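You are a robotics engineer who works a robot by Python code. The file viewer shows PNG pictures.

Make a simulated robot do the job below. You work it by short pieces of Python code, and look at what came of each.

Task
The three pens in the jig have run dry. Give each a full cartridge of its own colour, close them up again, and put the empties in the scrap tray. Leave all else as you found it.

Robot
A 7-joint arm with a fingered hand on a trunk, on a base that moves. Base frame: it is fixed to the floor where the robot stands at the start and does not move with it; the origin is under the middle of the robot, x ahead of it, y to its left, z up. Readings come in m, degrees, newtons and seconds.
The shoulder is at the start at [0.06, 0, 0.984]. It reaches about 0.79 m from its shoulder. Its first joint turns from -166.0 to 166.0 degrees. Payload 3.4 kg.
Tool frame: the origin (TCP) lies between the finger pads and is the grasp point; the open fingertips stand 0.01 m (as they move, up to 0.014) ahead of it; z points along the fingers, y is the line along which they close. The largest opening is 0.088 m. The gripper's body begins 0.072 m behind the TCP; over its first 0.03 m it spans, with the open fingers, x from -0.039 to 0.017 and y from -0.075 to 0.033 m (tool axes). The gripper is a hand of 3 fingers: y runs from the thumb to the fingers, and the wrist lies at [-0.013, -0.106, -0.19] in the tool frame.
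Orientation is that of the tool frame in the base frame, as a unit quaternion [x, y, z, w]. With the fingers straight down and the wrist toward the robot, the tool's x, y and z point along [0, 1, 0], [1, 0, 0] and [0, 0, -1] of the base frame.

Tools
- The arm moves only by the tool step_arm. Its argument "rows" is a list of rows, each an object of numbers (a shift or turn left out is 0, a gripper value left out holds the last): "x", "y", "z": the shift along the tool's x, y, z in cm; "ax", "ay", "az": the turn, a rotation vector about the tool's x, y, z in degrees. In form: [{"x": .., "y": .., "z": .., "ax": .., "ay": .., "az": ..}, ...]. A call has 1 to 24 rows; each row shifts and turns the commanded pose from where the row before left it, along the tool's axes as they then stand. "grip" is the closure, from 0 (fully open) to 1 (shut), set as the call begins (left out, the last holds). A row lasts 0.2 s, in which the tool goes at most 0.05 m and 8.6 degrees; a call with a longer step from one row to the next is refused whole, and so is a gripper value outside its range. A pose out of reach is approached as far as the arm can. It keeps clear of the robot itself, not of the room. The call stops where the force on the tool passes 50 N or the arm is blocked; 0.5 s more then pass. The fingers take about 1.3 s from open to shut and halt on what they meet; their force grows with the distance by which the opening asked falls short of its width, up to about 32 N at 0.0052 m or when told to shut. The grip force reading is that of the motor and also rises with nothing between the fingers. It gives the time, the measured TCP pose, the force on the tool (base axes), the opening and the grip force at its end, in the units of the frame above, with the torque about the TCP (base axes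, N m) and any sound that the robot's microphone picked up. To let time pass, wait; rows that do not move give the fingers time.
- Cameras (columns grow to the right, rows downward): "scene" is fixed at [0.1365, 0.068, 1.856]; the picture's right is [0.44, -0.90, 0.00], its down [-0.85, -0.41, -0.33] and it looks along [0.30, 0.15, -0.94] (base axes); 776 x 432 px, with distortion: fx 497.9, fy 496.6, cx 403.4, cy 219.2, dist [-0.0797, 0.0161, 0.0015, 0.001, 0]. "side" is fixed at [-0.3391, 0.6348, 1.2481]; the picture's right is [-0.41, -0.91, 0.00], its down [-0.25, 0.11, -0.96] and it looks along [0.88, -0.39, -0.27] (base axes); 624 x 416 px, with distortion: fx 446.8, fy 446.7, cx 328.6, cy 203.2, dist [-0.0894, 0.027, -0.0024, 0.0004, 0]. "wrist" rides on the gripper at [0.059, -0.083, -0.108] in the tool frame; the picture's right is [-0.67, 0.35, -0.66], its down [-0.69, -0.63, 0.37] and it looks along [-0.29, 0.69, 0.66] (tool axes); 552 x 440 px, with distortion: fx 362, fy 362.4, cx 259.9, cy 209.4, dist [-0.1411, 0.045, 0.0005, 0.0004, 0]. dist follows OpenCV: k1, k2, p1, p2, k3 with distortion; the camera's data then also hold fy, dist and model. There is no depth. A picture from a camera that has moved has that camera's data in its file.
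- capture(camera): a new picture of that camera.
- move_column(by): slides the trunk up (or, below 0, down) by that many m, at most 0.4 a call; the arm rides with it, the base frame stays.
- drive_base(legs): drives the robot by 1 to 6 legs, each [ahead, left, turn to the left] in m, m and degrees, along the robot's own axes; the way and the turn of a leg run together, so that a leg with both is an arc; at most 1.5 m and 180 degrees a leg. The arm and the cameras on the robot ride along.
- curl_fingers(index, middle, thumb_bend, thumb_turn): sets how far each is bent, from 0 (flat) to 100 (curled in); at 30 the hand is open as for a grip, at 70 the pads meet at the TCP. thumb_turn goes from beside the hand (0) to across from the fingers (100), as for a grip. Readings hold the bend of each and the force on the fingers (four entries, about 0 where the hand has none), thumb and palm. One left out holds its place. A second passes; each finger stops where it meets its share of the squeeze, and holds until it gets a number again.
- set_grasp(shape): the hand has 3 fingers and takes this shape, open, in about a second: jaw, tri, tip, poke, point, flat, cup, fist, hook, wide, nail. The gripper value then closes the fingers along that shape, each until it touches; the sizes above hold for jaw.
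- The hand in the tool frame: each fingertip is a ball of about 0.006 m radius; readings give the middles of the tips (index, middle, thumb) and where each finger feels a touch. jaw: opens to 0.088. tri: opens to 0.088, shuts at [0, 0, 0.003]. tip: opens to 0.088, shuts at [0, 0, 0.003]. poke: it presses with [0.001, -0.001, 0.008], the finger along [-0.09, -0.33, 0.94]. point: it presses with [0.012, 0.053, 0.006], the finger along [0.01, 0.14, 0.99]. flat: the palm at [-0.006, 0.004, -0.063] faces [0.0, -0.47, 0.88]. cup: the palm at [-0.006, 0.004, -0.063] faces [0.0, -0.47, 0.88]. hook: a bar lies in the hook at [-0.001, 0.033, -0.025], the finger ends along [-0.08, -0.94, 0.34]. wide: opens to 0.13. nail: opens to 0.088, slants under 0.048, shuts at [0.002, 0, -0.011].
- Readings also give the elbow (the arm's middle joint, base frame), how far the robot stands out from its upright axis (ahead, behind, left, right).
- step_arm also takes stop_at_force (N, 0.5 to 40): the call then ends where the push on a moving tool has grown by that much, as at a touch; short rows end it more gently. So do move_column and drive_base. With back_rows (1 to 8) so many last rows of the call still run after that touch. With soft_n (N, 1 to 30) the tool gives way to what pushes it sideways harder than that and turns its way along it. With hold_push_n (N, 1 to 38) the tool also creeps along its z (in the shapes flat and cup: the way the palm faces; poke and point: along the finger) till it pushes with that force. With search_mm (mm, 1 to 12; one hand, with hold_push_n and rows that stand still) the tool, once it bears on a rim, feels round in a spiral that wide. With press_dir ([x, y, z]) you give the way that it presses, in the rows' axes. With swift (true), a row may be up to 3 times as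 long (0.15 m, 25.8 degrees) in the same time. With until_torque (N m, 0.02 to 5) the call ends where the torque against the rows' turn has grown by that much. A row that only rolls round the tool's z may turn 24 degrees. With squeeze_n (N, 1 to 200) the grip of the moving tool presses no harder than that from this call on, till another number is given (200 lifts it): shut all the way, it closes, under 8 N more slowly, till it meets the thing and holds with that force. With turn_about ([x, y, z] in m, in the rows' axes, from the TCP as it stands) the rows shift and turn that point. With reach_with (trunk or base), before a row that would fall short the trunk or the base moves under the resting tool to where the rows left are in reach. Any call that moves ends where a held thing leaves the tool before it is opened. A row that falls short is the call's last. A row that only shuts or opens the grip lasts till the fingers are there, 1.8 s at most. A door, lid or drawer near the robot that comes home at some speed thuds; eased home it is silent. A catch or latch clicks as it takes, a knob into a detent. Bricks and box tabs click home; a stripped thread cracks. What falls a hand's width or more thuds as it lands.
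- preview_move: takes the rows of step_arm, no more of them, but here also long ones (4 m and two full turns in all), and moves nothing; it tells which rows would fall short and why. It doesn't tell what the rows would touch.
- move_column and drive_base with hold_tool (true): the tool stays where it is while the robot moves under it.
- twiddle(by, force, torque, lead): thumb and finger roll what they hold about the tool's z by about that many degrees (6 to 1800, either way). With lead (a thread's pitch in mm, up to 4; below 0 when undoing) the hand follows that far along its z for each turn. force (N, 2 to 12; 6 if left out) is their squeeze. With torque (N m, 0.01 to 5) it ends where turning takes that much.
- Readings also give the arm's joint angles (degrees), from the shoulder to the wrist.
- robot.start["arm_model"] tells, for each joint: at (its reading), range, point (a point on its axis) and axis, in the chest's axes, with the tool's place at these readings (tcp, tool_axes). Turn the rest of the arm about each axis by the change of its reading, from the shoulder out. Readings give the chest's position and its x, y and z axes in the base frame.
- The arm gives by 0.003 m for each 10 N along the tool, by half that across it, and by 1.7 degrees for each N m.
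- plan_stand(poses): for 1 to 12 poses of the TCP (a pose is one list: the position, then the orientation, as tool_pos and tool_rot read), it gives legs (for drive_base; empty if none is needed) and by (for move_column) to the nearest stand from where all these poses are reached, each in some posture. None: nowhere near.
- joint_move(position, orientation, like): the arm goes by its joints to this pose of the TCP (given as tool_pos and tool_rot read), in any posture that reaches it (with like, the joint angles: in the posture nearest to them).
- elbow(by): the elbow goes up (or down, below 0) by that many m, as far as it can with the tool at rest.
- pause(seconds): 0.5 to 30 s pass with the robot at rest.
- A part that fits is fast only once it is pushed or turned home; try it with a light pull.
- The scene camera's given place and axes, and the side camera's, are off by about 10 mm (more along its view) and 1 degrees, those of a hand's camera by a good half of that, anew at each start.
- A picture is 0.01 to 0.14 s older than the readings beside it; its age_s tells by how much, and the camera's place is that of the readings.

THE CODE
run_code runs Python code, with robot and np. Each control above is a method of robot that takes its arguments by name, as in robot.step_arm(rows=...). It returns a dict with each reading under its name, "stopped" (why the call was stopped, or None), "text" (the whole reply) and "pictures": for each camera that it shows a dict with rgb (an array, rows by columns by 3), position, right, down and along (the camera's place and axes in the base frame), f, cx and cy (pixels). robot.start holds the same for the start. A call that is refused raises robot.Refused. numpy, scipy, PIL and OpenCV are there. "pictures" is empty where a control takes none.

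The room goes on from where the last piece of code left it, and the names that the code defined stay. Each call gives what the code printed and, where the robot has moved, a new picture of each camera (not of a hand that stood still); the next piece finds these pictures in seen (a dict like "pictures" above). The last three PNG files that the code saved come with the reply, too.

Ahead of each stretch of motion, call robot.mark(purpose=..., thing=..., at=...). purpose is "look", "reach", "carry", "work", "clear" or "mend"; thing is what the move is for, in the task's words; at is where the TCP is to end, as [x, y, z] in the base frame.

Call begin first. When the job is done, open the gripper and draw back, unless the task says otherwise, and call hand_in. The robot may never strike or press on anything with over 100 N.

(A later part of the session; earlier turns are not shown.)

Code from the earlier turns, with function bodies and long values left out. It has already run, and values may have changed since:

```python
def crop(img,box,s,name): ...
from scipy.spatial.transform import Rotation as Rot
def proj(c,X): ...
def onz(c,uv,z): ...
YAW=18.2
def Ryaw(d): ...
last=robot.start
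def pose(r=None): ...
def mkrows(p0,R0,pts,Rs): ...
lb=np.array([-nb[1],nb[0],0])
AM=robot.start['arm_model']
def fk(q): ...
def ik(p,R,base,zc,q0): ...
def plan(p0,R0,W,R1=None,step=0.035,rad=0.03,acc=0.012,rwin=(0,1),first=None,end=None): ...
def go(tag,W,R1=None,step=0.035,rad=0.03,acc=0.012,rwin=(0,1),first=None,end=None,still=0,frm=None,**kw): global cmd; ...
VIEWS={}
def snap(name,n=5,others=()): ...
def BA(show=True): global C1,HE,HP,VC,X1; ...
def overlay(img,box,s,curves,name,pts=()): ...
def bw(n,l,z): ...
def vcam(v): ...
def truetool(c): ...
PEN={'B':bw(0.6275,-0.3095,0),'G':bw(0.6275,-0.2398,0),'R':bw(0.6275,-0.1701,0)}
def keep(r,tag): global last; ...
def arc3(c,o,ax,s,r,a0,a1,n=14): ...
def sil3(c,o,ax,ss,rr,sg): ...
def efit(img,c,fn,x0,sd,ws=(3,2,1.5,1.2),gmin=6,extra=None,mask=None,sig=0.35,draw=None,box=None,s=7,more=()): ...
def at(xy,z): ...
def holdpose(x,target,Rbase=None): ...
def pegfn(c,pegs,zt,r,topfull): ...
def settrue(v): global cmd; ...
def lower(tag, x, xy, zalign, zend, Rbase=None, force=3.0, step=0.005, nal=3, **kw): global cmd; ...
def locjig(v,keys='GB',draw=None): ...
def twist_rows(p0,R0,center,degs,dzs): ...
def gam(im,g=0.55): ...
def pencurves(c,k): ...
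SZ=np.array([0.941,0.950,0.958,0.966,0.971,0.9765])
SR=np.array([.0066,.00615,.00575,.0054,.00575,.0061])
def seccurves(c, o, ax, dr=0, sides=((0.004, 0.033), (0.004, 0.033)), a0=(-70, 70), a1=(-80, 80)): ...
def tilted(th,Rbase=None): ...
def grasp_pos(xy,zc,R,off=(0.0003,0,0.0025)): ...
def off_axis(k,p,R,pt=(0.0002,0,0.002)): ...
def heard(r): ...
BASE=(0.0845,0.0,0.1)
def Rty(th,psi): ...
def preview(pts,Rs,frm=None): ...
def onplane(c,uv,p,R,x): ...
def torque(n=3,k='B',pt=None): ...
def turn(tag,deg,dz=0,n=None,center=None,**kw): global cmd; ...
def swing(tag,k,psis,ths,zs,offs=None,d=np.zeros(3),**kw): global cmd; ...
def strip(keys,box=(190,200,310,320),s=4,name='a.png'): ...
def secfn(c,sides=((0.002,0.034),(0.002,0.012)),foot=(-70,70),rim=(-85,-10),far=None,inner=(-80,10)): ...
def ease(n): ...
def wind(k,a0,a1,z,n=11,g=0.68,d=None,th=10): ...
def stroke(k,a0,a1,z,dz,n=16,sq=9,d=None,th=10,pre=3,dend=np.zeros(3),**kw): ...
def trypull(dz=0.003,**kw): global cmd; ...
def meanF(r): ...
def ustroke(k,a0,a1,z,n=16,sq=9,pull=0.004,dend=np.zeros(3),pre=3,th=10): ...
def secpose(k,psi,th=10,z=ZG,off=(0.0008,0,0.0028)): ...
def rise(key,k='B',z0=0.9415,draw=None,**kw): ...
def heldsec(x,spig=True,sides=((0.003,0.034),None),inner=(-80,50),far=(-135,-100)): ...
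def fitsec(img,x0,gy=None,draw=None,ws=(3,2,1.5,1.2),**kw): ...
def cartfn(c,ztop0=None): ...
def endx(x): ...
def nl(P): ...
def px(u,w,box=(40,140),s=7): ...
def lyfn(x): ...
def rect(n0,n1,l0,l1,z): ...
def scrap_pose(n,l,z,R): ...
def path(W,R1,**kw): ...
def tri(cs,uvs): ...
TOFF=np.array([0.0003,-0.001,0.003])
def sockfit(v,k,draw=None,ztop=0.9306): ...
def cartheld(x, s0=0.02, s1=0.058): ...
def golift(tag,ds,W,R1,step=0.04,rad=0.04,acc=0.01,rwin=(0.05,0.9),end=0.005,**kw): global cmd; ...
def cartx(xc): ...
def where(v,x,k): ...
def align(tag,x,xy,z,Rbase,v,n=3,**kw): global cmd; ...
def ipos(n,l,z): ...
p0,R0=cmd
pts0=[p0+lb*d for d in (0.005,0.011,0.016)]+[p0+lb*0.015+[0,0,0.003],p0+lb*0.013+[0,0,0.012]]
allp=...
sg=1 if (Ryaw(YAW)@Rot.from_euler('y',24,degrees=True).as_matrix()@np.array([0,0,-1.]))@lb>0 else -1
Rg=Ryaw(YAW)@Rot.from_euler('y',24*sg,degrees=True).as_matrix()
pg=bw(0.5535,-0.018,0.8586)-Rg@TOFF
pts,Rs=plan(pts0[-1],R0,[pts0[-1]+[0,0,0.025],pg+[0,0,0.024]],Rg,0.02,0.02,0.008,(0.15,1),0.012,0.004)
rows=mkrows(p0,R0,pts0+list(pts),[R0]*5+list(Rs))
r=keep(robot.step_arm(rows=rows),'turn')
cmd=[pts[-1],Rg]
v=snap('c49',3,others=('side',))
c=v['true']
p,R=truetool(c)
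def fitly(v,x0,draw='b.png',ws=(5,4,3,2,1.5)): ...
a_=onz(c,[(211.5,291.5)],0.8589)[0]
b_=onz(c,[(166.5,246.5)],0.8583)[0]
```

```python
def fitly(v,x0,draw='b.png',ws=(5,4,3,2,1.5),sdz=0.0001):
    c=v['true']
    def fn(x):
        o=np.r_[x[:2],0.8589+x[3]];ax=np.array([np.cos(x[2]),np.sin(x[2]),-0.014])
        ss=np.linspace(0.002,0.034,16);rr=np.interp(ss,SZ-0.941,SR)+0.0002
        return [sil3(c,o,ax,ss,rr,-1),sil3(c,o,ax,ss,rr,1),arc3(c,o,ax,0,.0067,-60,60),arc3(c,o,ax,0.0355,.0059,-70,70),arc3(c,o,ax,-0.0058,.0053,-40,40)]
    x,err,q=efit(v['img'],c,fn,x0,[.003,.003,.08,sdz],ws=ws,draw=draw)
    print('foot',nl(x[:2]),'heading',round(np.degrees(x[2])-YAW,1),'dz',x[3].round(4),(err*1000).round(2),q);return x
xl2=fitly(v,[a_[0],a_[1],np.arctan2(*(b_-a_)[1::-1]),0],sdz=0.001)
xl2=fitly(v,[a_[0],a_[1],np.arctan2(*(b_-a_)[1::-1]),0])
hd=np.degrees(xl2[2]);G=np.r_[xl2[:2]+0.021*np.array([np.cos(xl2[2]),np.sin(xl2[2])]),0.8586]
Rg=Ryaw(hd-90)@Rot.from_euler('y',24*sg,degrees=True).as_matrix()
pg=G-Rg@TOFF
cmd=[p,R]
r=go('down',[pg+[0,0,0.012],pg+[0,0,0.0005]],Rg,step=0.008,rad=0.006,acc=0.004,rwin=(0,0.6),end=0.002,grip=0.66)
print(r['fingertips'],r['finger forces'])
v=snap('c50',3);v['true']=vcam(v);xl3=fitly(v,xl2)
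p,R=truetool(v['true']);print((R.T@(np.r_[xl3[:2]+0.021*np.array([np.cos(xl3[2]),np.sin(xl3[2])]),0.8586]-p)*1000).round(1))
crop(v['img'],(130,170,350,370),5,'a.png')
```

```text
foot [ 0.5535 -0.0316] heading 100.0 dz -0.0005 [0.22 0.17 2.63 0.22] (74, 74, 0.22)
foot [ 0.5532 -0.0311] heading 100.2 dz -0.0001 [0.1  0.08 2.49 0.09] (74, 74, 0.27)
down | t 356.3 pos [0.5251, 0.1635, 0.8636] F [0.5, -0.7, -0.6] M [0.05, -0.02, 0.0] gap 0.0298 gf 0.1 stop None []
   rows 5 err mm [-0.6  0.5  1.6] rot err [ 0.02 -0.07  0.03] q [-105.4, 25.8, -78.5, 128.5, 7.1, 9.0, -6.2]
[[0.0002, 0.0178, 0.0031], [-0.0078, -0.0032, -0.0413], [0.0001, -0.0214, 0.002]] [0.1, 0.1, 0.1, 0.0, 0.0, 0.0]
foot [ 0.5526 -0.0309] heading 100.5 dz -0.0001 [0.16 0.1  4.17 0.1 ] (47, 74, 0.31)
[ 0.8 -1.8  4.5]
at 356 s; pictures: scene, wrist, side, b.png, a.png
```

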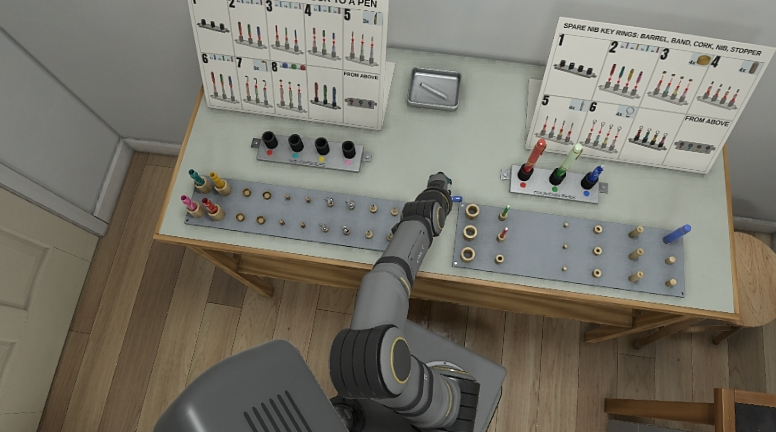

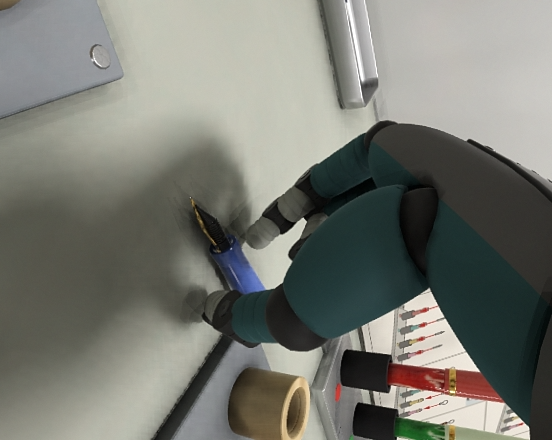

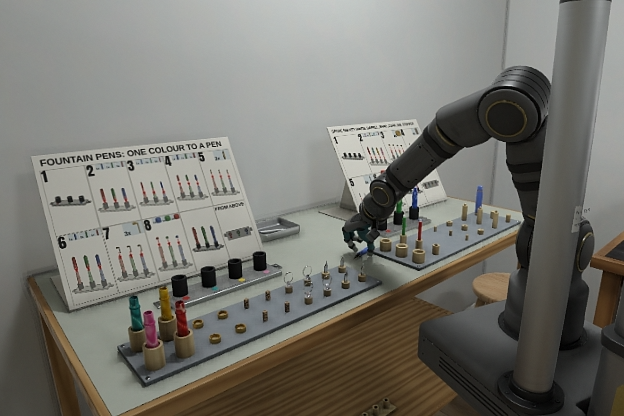

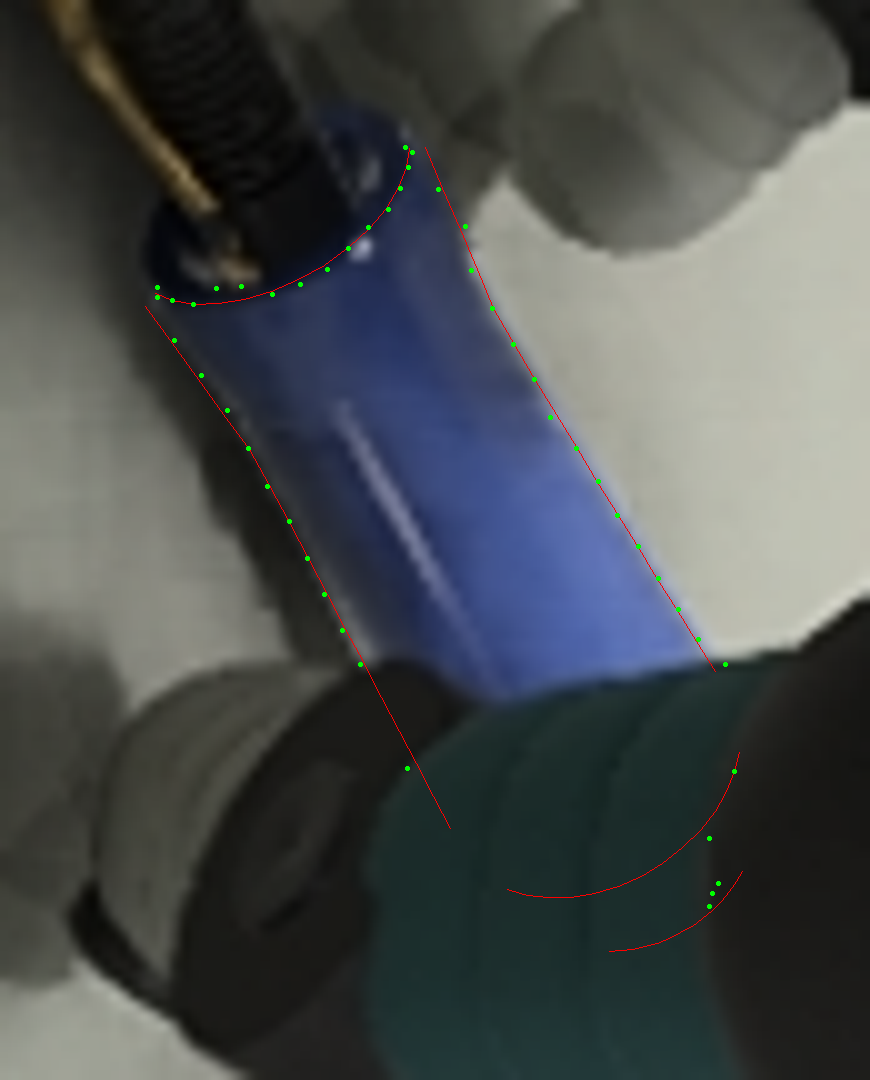

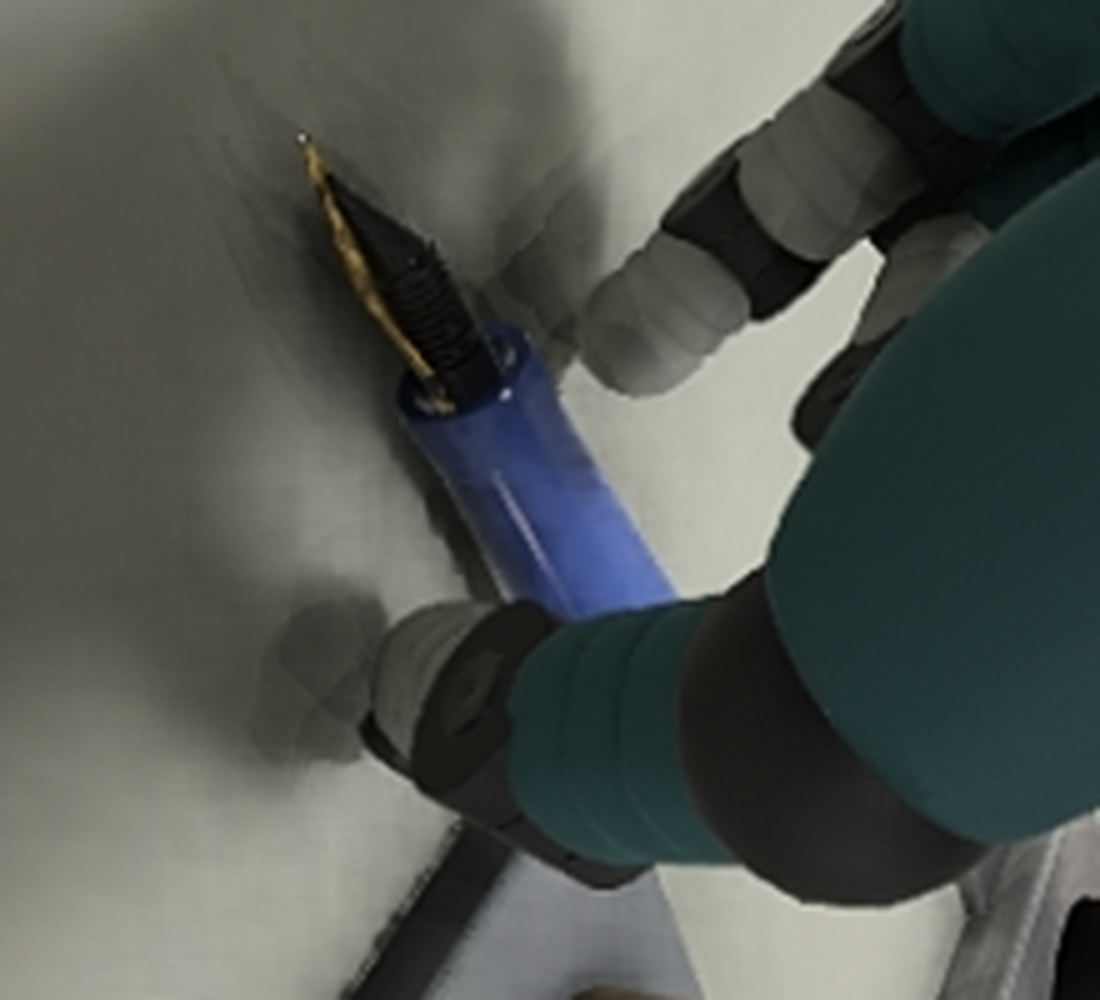

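```python
for i,dz in enumerate((0.0028,0.0015,0.0015)):
    p0,R0=cmd;p1=p0+[0,0,-dz]
    r=keep(robot.step_arm(rows=mkrows(p0,R0,[p1],[R0])+[dict(x=0)]*2),'feel');cmd=[p1,R0]
    print(r['fingertips'],r['finger forces'],r.get('touch'))
    if max(r['finger forces'])>0.3 or meanF(r)[2]>0.7: break
```

```text
feel | t 357.4 pos [0.5241, 0.1628, 0.8596] F [-1.4, 1.3, 4.1] M [-0.02, 0.06, -0.05] gap 0.0302 gf 0.1 stop None ['mean force: [-1.14, 1.21, 3.82]']
[[0.0003, 0.0208, 0.0026], [-0.0083, -0.0031, -0.0388], [0.0, -0.0218, 0.0025]] [0.3, 0.0, 0.0, 0.1, 3.3, 0.0] [[0.0025, 0.0228, 0.01], None, [0.0035, -0.0249, 0.0094]]
at 357 s; pictures: scene, wrist, side
```

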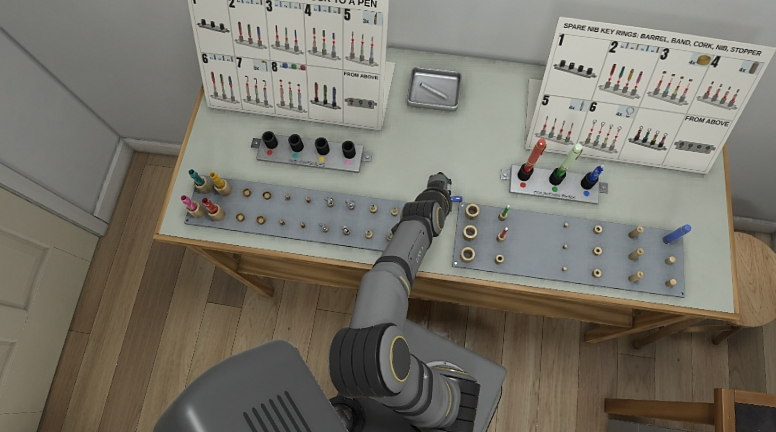

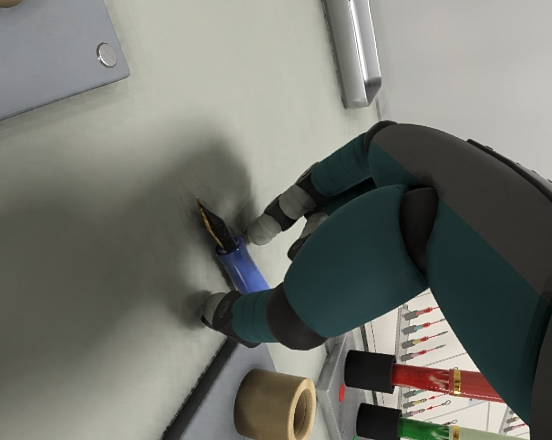

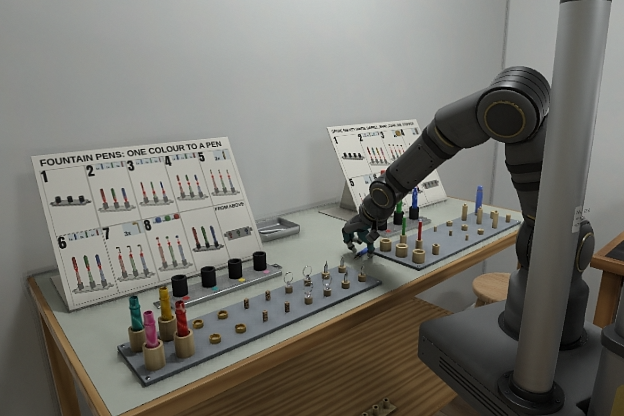

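```python
p0,R0=cmd;p1=p0+[0,0,0.0012]
r=keep(robot.step_arm(rows=mkrows(p0,R0,[p1],[R0])+[dict(x=0)]*8,grip=1,squeeze_n=4),'grip');cmd=[p1,R0]
print(r['fingertips'],r['finger forces'],r.get('touch'))
v=snap('c51',3)
crop(v['img'],(130,170,350,370),5,'a.png')
```

```text
grip | t 359.4 pos [0.5259, 0.1615, 0.861] F [1.1, 0.6, 1.8] M [0.03, -0.03, -0.01] gap 0.0047 gf 3.7 stop None ['mean force: [0.77, 0.33, 2.51]']
[[0.0005, 0.0105, 0.004], [-0.0069, -0.0027, -0.0451], [0.0, -0.0102, 0.0036]] [6.2, 0.0, 0.0, 0.0, 4.6, 0.0] [[0.0012, 0.0082, 0.0054], None, [-0.0003, -0.0046, 0.0043]]
at 359 s; pictures: scene, wrist, side, a.png
```

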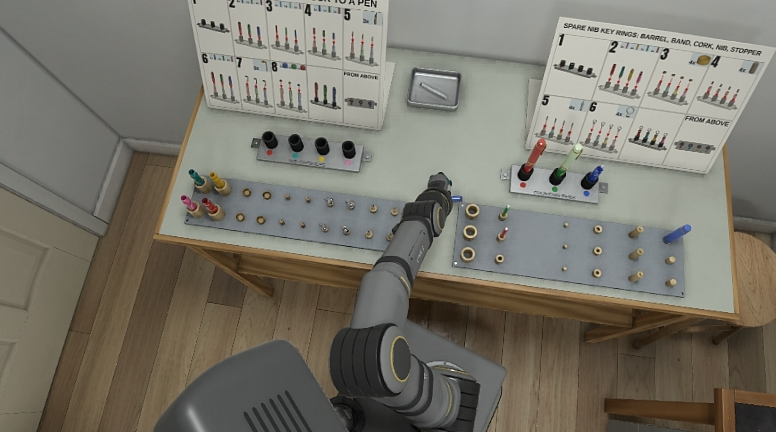

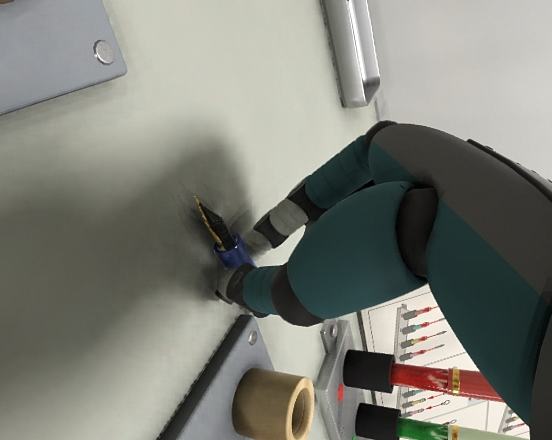

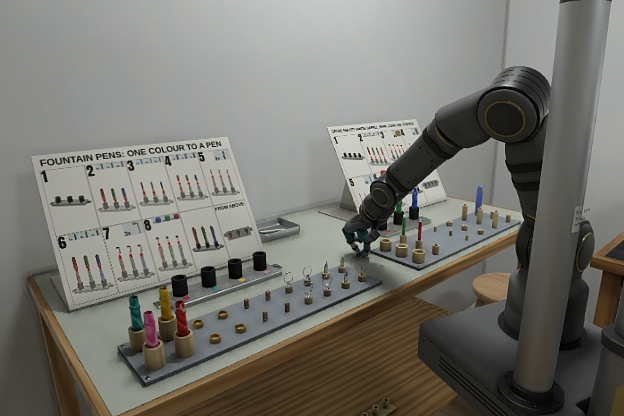

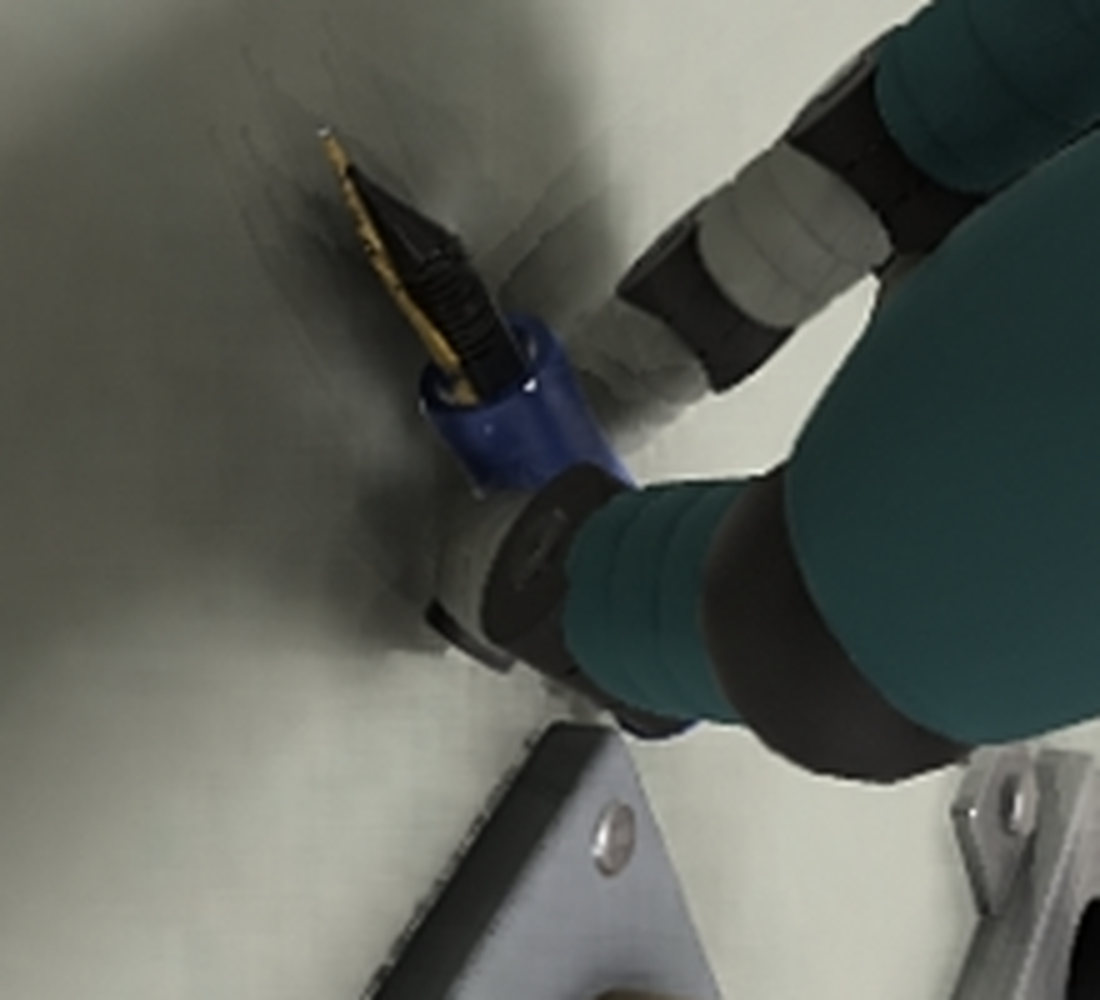

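```python
robot.mark(purpose='carry',thing='blue pen section',at=at(PEN['B'],0.968).round(4).tolist())
p0,R0=cmd;pts=[p0+[0,0,d] for d in (0.003,0.008,0.013)]
r=keep(robot.step_arm(rows=mkrows(p0,R0,pts,[R0]*3)+[dict(x=0)]*3),'lift');cmd=[pts[-1],R0]
print(r['fingertips'],r['finger forces'],r.get('touch'))
v=snap('c52',4)
def heldsec2(x):
    # x: point on the axis at the top rim (tool), two angles of the axis
    a=np.array([np.sin(x[3])*np.cos(x[4]),np.sin(x[4]),-np.cos(x[3])*np.cos(x[4])]);o=x[:3]-0.0355*a;c=HE
    s1=np.linspace(0.022,0.0345,9);s2=np.linspace(0.029,0.0345,5)
    return [arc3(c,o,a,0.0355,.0059,-80,80),arc3(c,o,a,0.0355,.0060,95,130,5),arc3(c,o,a,0.0355,.0060,-130,-95,5),sil3(c,o,a,s1,np.interp(s1,SZ-0.941,SR)+.0002,1),sil3(c,o,a,s2,np.interp(s2,SZ-0.941,SR)+.0002,-1),arc3(c,o,a,-0.0058,.0053,-25,25,6)]
x0=[0.0003+0.0145*np.sin(np.radians(66)),0,0.0045-0.0145*np.cos(np.radians(66)),np.radians(66),0]
overlay(v['img'],(170,180,300,340),7,[(proj(HE,q),'red') for q in heldsec2(np.array(x0))],'a.png')
```

```text
lift | t 360.7 pos [0.5253, 0.1633, 0.8738] F [0.3, 0.6, -0.3] M [-0.01, 0.0, 0.02] gap 0.0044 gf 3.2 stop None ['mean force: [-0.06, 0.0, 0.21]']
[[0.0008, 0.0108, 0.004], [-0.0069, -0.0027, -0.0451], [0.0, -0.0102, 0.0036]] [3.0, 0.0, 0.1, 0.1, 3.2, 0.0] [[0.0012, 0.0056, 0.005], None, [0.0002, -0.0047, 0.0038]]
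at 361 s; pictures: scene, wrist, side, a.png
```

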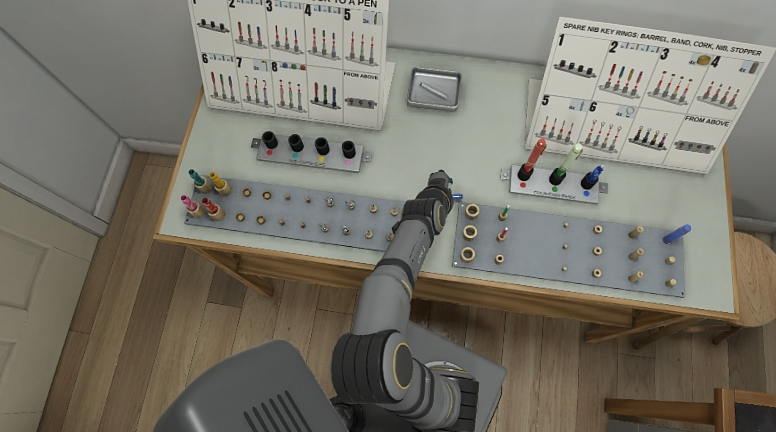

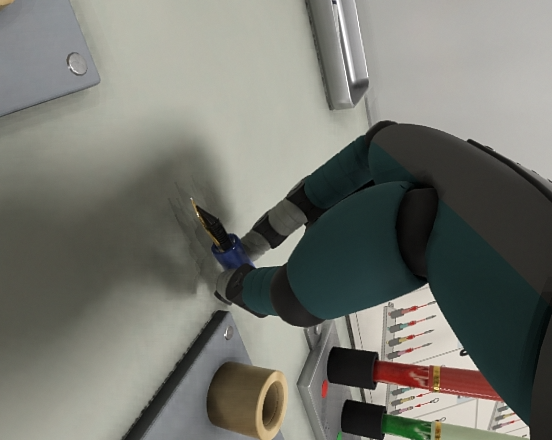

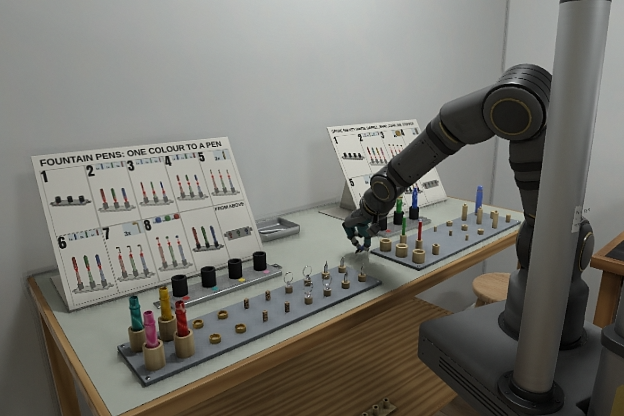

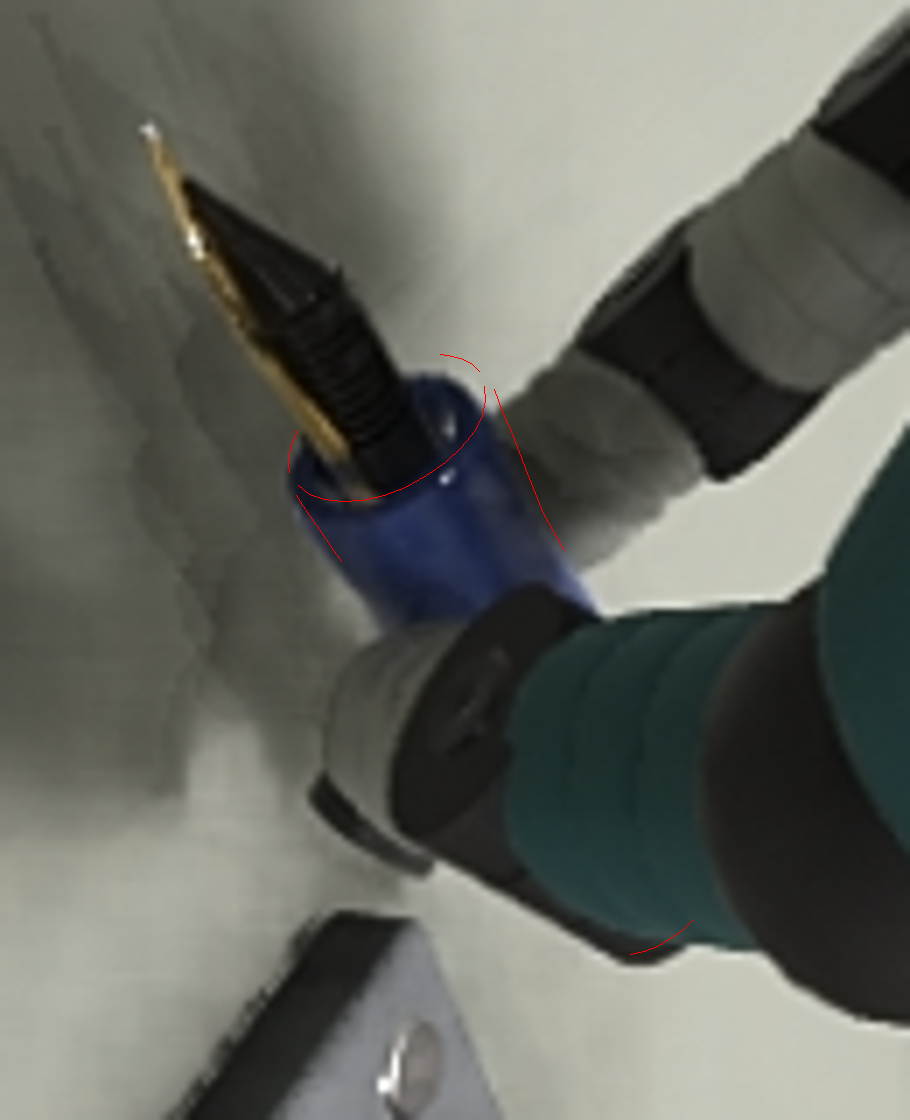

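```python
def heldsec2(x):
    a=np.array([np.sin(x[3])*np.cos(x[4]),np.sin(x[4]),-np.cos(x[3])*np.cos(x[4])]);o=x[:3]-0.0355*a;c=HE
    s1=np.linspace(0.020,0.0345,10);s2=np.linspace(0.027,0.0345,6)
    return [arc3(c,o,a,0.0355,.0059,-80,80),arc3(c,o,a,0.0355,.0060,95,130,5),arc3(c,o,a,0.0355,.0060,-130,-95,5),sil3(c,o,a,s1,np.interp(s1,SZ-0.941,SR)+.0001,1),sil3(c,o,a,s2,np.interp(s2,SZ-0.941,SR)+.0001,-1)]
def axof(x): return np.array([np.sin(x[3])*np.cos(x[4]),np.sin(x[4]),-np.cos(x[3])*np.cos(x[4])])
def fit2(img,x0,sd=(.002,.002,.002,.02,.02),draw='a.png',gy=0.0002):
    def extra(x):
        a=axof(x);g=x[:3]+a*((np.array([0.0004,0,0.0038])-x[:3])@a);return [(g[1]-gy)/0.0005]
    x,err,q=efit(img,HE,heldsec2,x0,sd,ws=(3,2,1.5,1.2),extra=extra,draw=draw,box=(185,185,265,285),s=11)
    a=axof(x);s=(x[:3]-np.array([0.0004,0,0.0038]))@a;g=x[:3]-s*a
    print('rim',(x[:3]*1000).round(2),np.degrees(x[3:5]).round(2),'+-',np.degrees(err[3:5]).round(2),'grip',(g*1000).round(2),'s',round(s*1000,1),q);return x
Rt_=pose(VIEWS['c51']['r'])[1];a0=Rt_.T@np.array([np.cos(xl2[2]),np.sin(xl2[2]),-0.014]);a0/=np.linalg.norm(a0)
x0=[0.0132,0,-0.001,np.arctan2(a0[0],-a0[2]),np.arcsin(a0[1])];print(np.degrees(x0[3:]))
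x51=fit2(VIEWS['c51']['img'],x0,sd=(.002,.002,.002,.005,.03),draw='b.png')
x52=fit2(VIEWS['c52']['img'],x51,sd=(.002,.002,.002,.015,.015))
```

```text
[66.8951 -0.0751]
rim [11.79  1.62  0.34] [67.25  1.28] +- [0.26 0.54] grip [0.84 1.36 4.93] s 11.9 (40, 40, 0.41)
rim [11.91  1.12  1.6 ] [68.45  0.43] +- [0.47 0.46] grip [1.2  1.03 5.83] s 11.5 (39, 40, 0.2)
at 361 s; pictures: b.png, a.png
```

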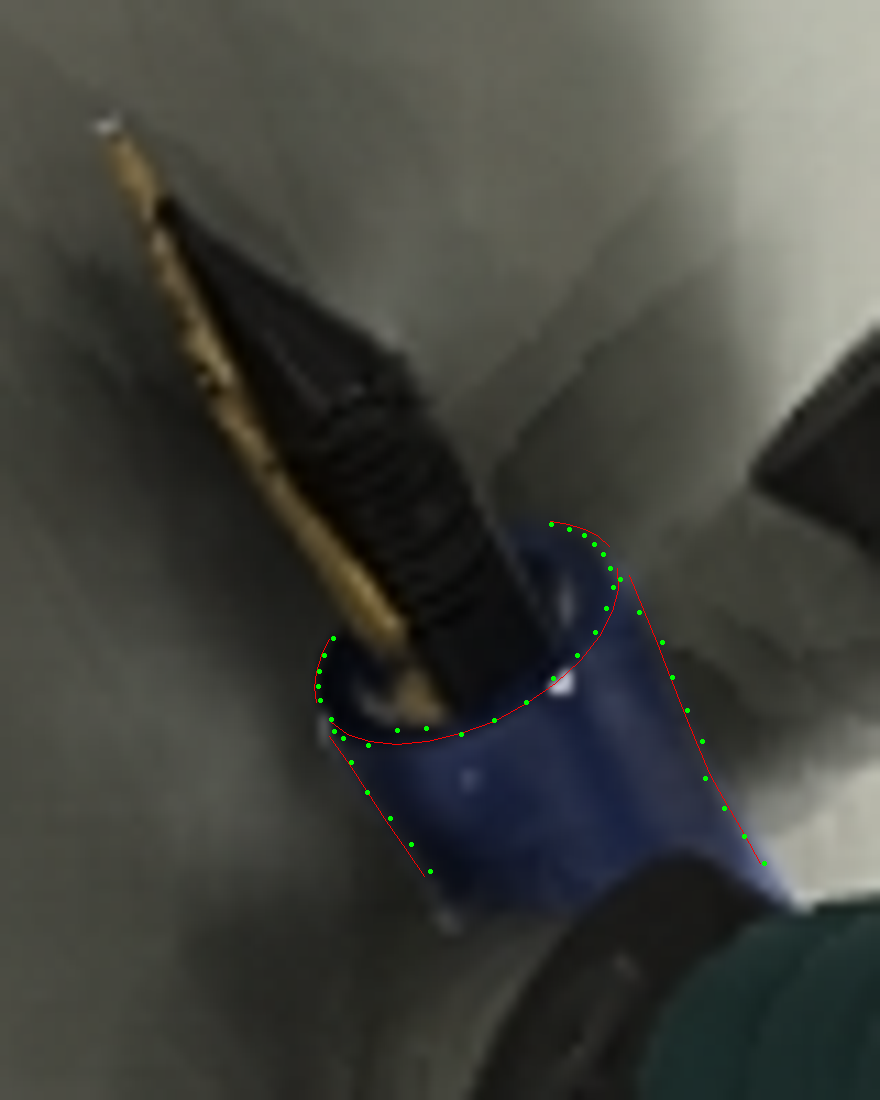

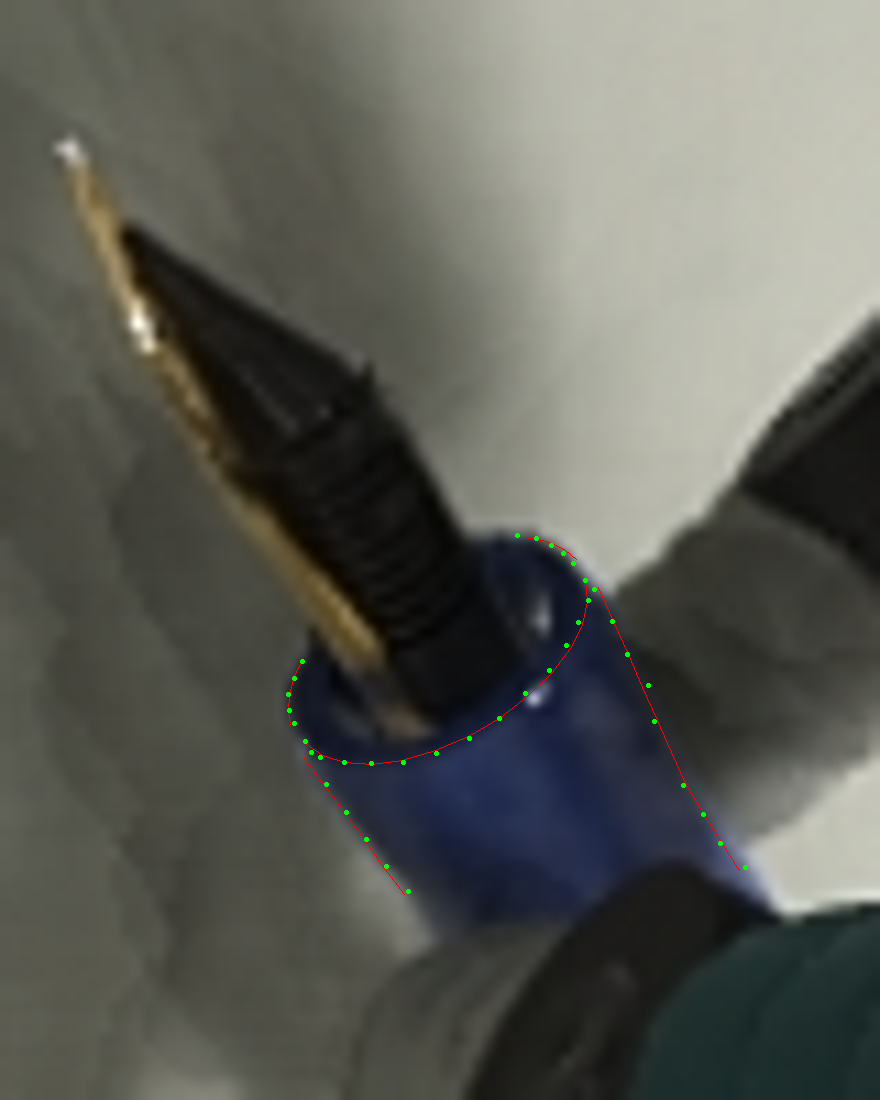

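```python
def secx(x):
    a=axof(x);e=x[:3]-0.0413*a;return np.r_[e,a[0]/-a[2],a[1]/-a[2]]
xe=secx(x52);print(xe)
ph,Rh=holdpose(xe,at(PEN['B'],0.9675),Ryaw(YAW-25))
print(nl(ph),ph[2],np.degrees(Rot.from_matrix(Rh.T@cmd[1]).magnitude()))
W_=[cmd[0]+[0,0,0.09],bw(0.56,-0.12,1.015),bw(0.56,-0.29,1.015),ph]
pts,Rs=plan(cmd[0],cmd[1],W_,Rh,0.035,0.05,0.008,(0.1,0.9),0.006,0.004);print(len(pts))
q=np.array(last['joint angles'],float)
for a,Q in list(zip(pts,Rs))[::2]+[(pts[-1],Rs[-1])]:
    q,e=ik(a,Q,BASE,0.982,q);J=fk(q)[2];o=np.array([BASE[0],0,0.982])
    f=lambda P:np.r_[nl(P),P[2]].round(3)
    print(f(a),'cam',f(a+Q@np.array([0.063,-0.09,-0.115])),'knuckle',f(a+Q@np.array([0,0.043,-0.03])),'wr',f(J[5]+o),'el',f(J[3]+o),round(e,1),q.round(0))
preview(pts,Rs)
```

```text
[-0.0265  0.0008  0.0168  2.5324  0.0206]
[ 0.6241 -0.3144] 0.9983012879701281 97.43042945222872
20
[ 0.55  -0.009  0.878] cam [0.443 0.078 0.957] knuckle [0.59  0.01  0.905] wr [0.435 0.036 1.057] el [0.168 0.069 1.217] 0.0 [-110.   25.  -84.  128.    6.   12.   -6.]
[ 0.55  -0.009  0.906] cam [0.443 0.078 0.985] knuckle [0.59  0.01  0.933] wr [0.435 0.036 1.084] el [0.155 0.062 1.221] 0.0 [-118.   24.  -92.  126.    5.   17.   -7.]
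[ 0.551 -0.02   0.954] cam [0.446 0.057 1.046] knuckle [ 0.592 -0.008  0.986] wr [ 0.432 -0.002  1.136] el [0.138 0.028 1.234] 0.0 [-134.   18. -114.  123.   15.   24.  -16.]
[ 0.555 -0.061  0.987] cam [ 0.452 -0.002  1.093] knuckle [ 0.594 -0.06   1.022] wr [ 0.43  -0.08   1.165] el [0.138 0.001 1.241] 0.0 [-140.   14. -134.  120.   36.   31.  -35.]
[ 0.558 -0.111  1.007] cam [ 0.455 -0.072  1.122] knuckle [ 0.596 -0.122  1.042] wr [ 0.425 -0.164  1.171] el [ 0.152 -0.029  1.244] 0.0 [-137.    8. -143.  116.   51.   40.  -46.]
[ 0.56  -0.164  1.015] cam [ 0.455 -0.148  1.133] knuckle [ 0.596 -0.187  1.046] wr [ 0.416 -0.246  1.157] el [ 0.169 -0.074  1.242] 0.0 [-130.   -2. -147.  110.   58.   49.  -49.]
[ 0.56  -0.218  1.015] cam [ 0.451 -0.224  1.131] knuckle [ 0.593 -0.25   1.041] wr [ 0.404 -0.322  1.128] el [ 0.179 -0.129  1.228] 0.0 [-123.  -14. -147.  103.   61.   56.  -47.]
[ 0.566 -0.272  1.013] cam [ 0.452 -0.297  1.121] knuckle [ 0.595 -0.312  1.031] wr [ 0.398 -0.388  1.093] el [ 0.185 -0.186  1.199] 0.0 [-119.  -28. -147.   93.   62.   61.  -40.]
[ 0.599 -0.304  1.005] cam [ 0.481 -0.342  1.105] knuckle [ 0.626 -0.348  1.016] wr [ 0.425 -0.424  1.062] el [ 0.204 -0.226  1.162] 0.0 [-123.  -40. -147.   81.   61.   61.  -33.]
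[ 0.621 -0.313  0.999] cam [ 0.503 -0.35   1.099] knuckle [ 0.648 -0.357  1.01 ] wr [ 0.447 -0.432  1.056] el [ 0.219 -0.237  1.143] 0.0 [-126.  -46. -147.   73.   58.   60.  -30.]
[ 0.624 -0.314  0.998] cam [ 0.506 -0.351  1.098] knuckle [ 0.651 -0.358  1.01 ] wr [ 0.45  -0.433  1.055] el [ 0.221 -0.238  1.141] 0.0 [-127.  -46. -147.   72.   58.   60.  -29.]
every row is in reach
fingertips at the last pose, as now bent (base frame): [[0.702, -0.102, 0.996], [0.683, -0.149, 1.007], [0.682, -0.101, 0.996]]
at 361 s; pictures: scene, wrist, side
```

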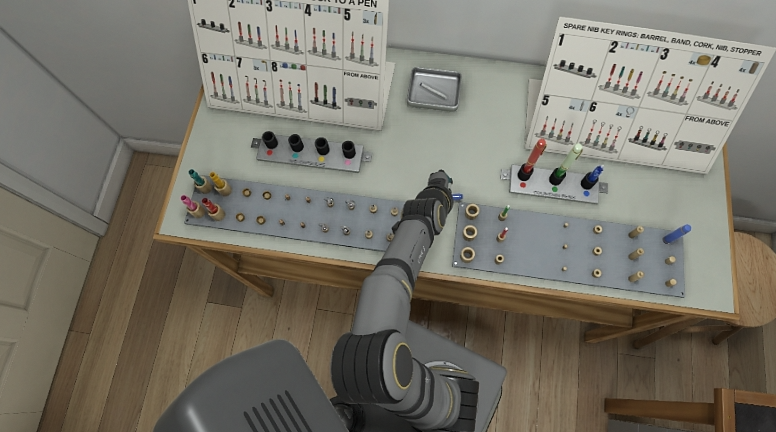

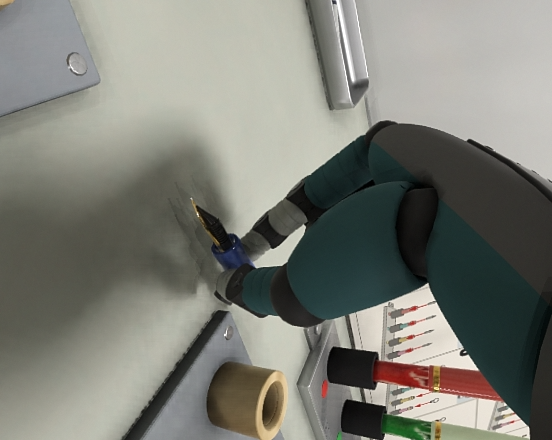

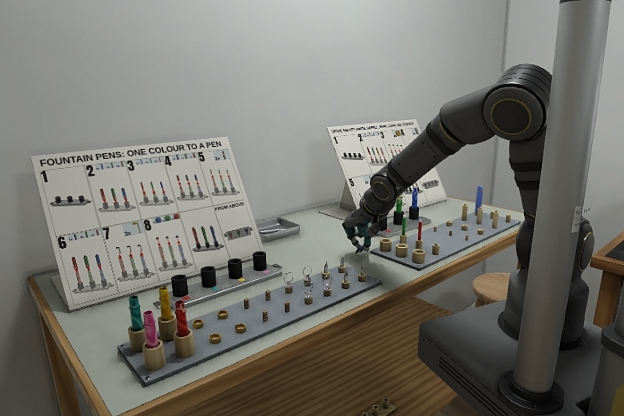

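```python
def swivel(q,p,R,n=60,dq=4):
    out=[]
    for sgn in (1,-1):
        qq=np.array(q,float);prev=None;L=[]
        for i in range(n):
            J=np.zeros((6,7));a0,B0,_=fk(qq)
            for j in range(7):
                d=qq.copy();d[j]+=0.01;a1,B1,_=fk(d);J[:,j]=np.r_[(a1-a0),Rot.from_matrix(B1@B0.T).as_rotvec()*0.3]
            ns=np.linalg.svd(J)[2][-1]
            if prev is None: ns*=sgn*np.sign(ns[0])
            elif ns@prev<0: ns=-ns
            prev=ns;qq,e=ik(p,R,BASE,0.982,np.clip(qq+dq*ns,np.array(AM['range'])[:,0]+.1,np.array(AM['range'])[:,1]-.1))
            if i%6==5: L.append((qq.round(0).tolist(),(fk(qq)[2][3]+[BASE[0],0,0.982]).round(3).tolist()))
        out.append(L)
    return out
o=swivel(last['joint angles'],*pose(last),n=48)
for L in o:
    for a in L: print(a)
    print()
print(last['joint angles'],last['elbow'])
```

```text
([-108.0, 22.0, -80.0, 128.0, -11.0, 11.0, 10.0], [0.146, 0.107, 1.222])
([-105.0, 18.0, -77.0, 128.0, -29.0, 12.0, 25.0], [0.154, 0.093, 1.228])
([-100.0, 13.0, -70.0, 128.0, -45.0, 15.0, 39.0], [0.164, 0.076, 1.233])
([-89.0, 9.0, -57.0, 128.0, -57.0, 18.0, 49.0], [0.175, 0.058, 1.237])
([-73.0, 6.0, -41.0, 128.0, -63.0, 21.0, 53.0], [0.183, 0.046, 1.238])
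([-57.0, 5.0, -24.0, 128.0, -66.0, 22.0, 55.0], [0.187, 0.039, 1.239])
([-40.0, 5.0, -7.0, 128.0, -68.0, 24.0, 56.0], [0.191, 0.033, 1.239])
([-24.0, 5.0, 10.0, 128.0, -70.0, 25.0, 57.0], [0.195, 0.028, 1.239])

([-110.0, 29.0, -84.0, 128.0, 24.0, 12.0, -22.0], [0.133, 0.133, 1.209])
([-111.0, 34.0, -87.0, 128.0, 42.0, 14.0, -37.0], [0.125, 0.149, 1.198])
([-111.0, 41.0, -89.0, 128.0, 59.0, 19.0, -51.0], [0.116, 0.171, 1.179])
([-111.0, 52.0, -93.0, 128.0, 75.0, 28.0, -60.0], [0.104, 0.203, 1.143])
([-109.0, 67.0, -97.0, 128.0, 87.0, 41.0, -64.0], [0.098, 0.236, 1.087])
([-107.0, 83.0, -101.0, 128.0, 96.0, 55.0, -64.0], [0.103, 0.256, 1.019])
([-103.0, 99.0, -107.0, 128.0, 105.0, 69.0, -61.0], [0.12, 0.259, 0.95])
([-97.0, 114.0, -114.0, 128.0, 113.0, 83.0, -56.0], [0.147, 0.245, 0.887])

[-108.3, 25.0, -81.9, 128.1, 6.3, 10.8, -6.3] [0.1404, 0.1191, 1.2174]
at 361 s; pictures: none, as the robot has not moved
```

```python
robot.mark(purpose='carry',thing='blue pen section',at=(ph-[0,0,0.03]).round(4).tolist())
r=keep(robot.elbow(by=0.04),'elbow');print(r['joint angles'],r['elbow'],r['finger forces'],r.get('touch'))
q=np.array(r['joint angles'],float)
for a,Q in list(zip(pts,Rs))[::2]+[(pts[-1],Rs[-1])]:
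    q,e=ik(a,Q,BASE,0.982,q);print(q.round(0),round(e,1))
```

```text
elbow | t 361.9 pos [0.5255, 0.163, 0.8739] F [-0.6, 0.8, 0.1] M [0.01, -0.03, -0.02] gap 0.0044 gf 3.0 stop None []
[-102.6, 15.4, -73.4, 128.1, -38.0, 13.4, 33.0] [0.1602, 0.0858, 1.2307] [3.0, 0.1, 0.1, 0.0, 3.2, 0.0] [[0.0015, 0.0067, 0.0049], None, [0.0003, -0.0054, 0.004]]
[-104.   15.  -75.  128.  -39.   15.   33.] 0.0
[-117.    8.  -86.  126.  -42.   21.   32.] 0.0
[-97. -16. -64. 123. -56.  35.  39.] 0.0
[-93. -32. -65. 120. -51.  36.  33.] 0.0
[-92. -46. -70. 116. -46.  38.  27.] 0.0
[-91. -59. -74. 110. -42.  40.  22.] 0.0
[-91. -70. -77. 103. -37.  43.  18.] 0.0
[-93. -80. -80.  93. -32.  47.  17.] 0.0
[-101.  -84.  -82.   81.  -27.   48.   15.] 0.0
[-107.  -84.  -84.   73.  -26.   49.   12.] 0.0
[-107.  -84.  -84.   72.  -26.   50.   12.] 0.0
at 362 s; pictures: scene, wrist, side
```

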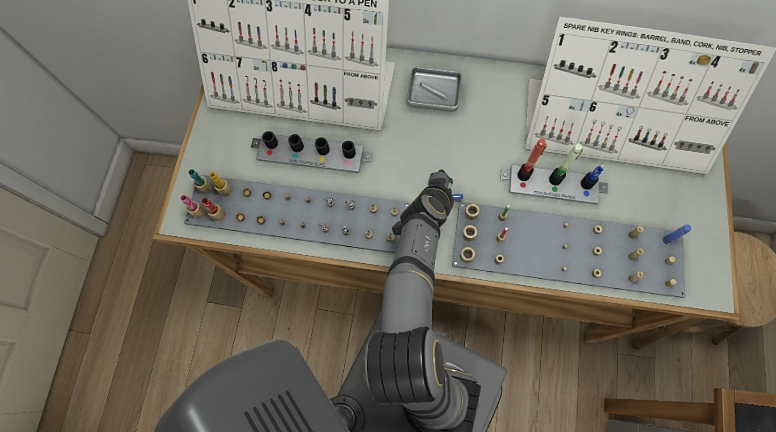

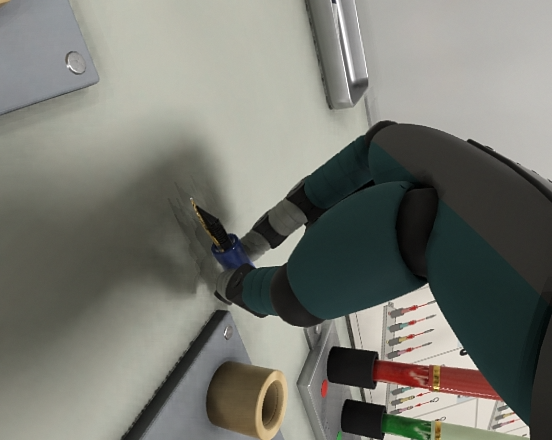

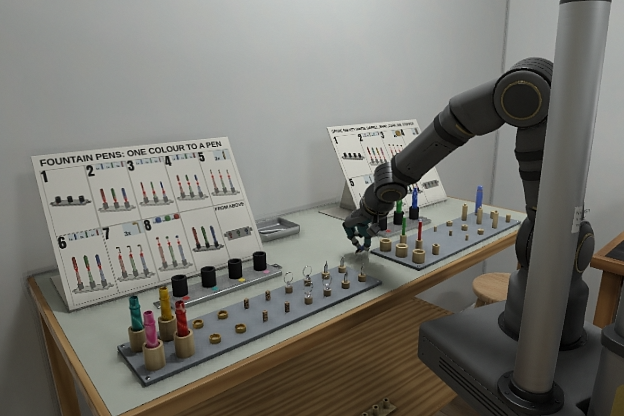

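```python
r=keep(robot.elbow(by=0.1),'elbow');print(r['joint angles'],r['elbow'],r['finger forces'],r.get('touch'));print(r['text'][-300:])
q=np.array(r['joint angles'],float)
for a,Q in list(zip(pts,Rs))[::2]+[(pts[-1],Rs[-1])]:
    q,e=ik(a,Q,BASE,0.982,q);print(q.round(0),round(e,1))
```

```text
elbow | t 362.9 pos [0.5254, 0.1632, 0.8738] F [-0.4, 0.1, -0.1] M [-0.01, 0.0, -0.01] gap 0.0044 gf 3.5 stop None []
[-87.6, 8.7, -56.4, 128.1, -57.8, 18.2, 48.9] [0.1739, 0.0552, 1.2364] [3.0, 0.0, 0.0, 0.0, 3.2, 0.1] [[0.0013, 0.0058, 0.0046], None, [0.0001, -0.0051, 0.0045]]
ach, approached as far as the arm can: row 1
trunk travel left (down, up): [-0.456, 0.134]
robot x, y, heading: [0.0864, 0.0006, 0.1]
stands out: [0.472, 0.246, 0.239, 0.238]
chest position: [0.0835, 0.0007, 0.9823]
chest axes: [[1.0, 0.0018, 0.0005], [-0.0018, 1.0, -0.0008], [-0.0005, 0.0008, 1.0]]
[-88.   8. -56. 128. -57.  20.  48.] 0.0
[-89.   1. -55. 126. -55.  26.  42.] 0.0
[-88. -12. -57. 123. -49.  32.  35.] 0.0
[-89. -27. -64. 120. -44.  33.  28.] 0.0
[-89. -41. -70. 116. -39.  35.  22.] 0.0
[-90. -54. -76. 110. -35.  38.  17.] 0.0
[-90. -66. -80. 103. -30.  42.  14.] 0.0
[-93. -76. -82.  93. -25.  46.  13.] 0.0
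[-101.  -82.  -85.   81.  -23.   47.   12.] 0.0
[-107.  -83.  -85.   73.  -23.   49.   11.] 0.0
[-107.  -83.  -85.   72.  -23.   49.   11.] 0.0
at 363 s; pictures: scene, wrist, side
```

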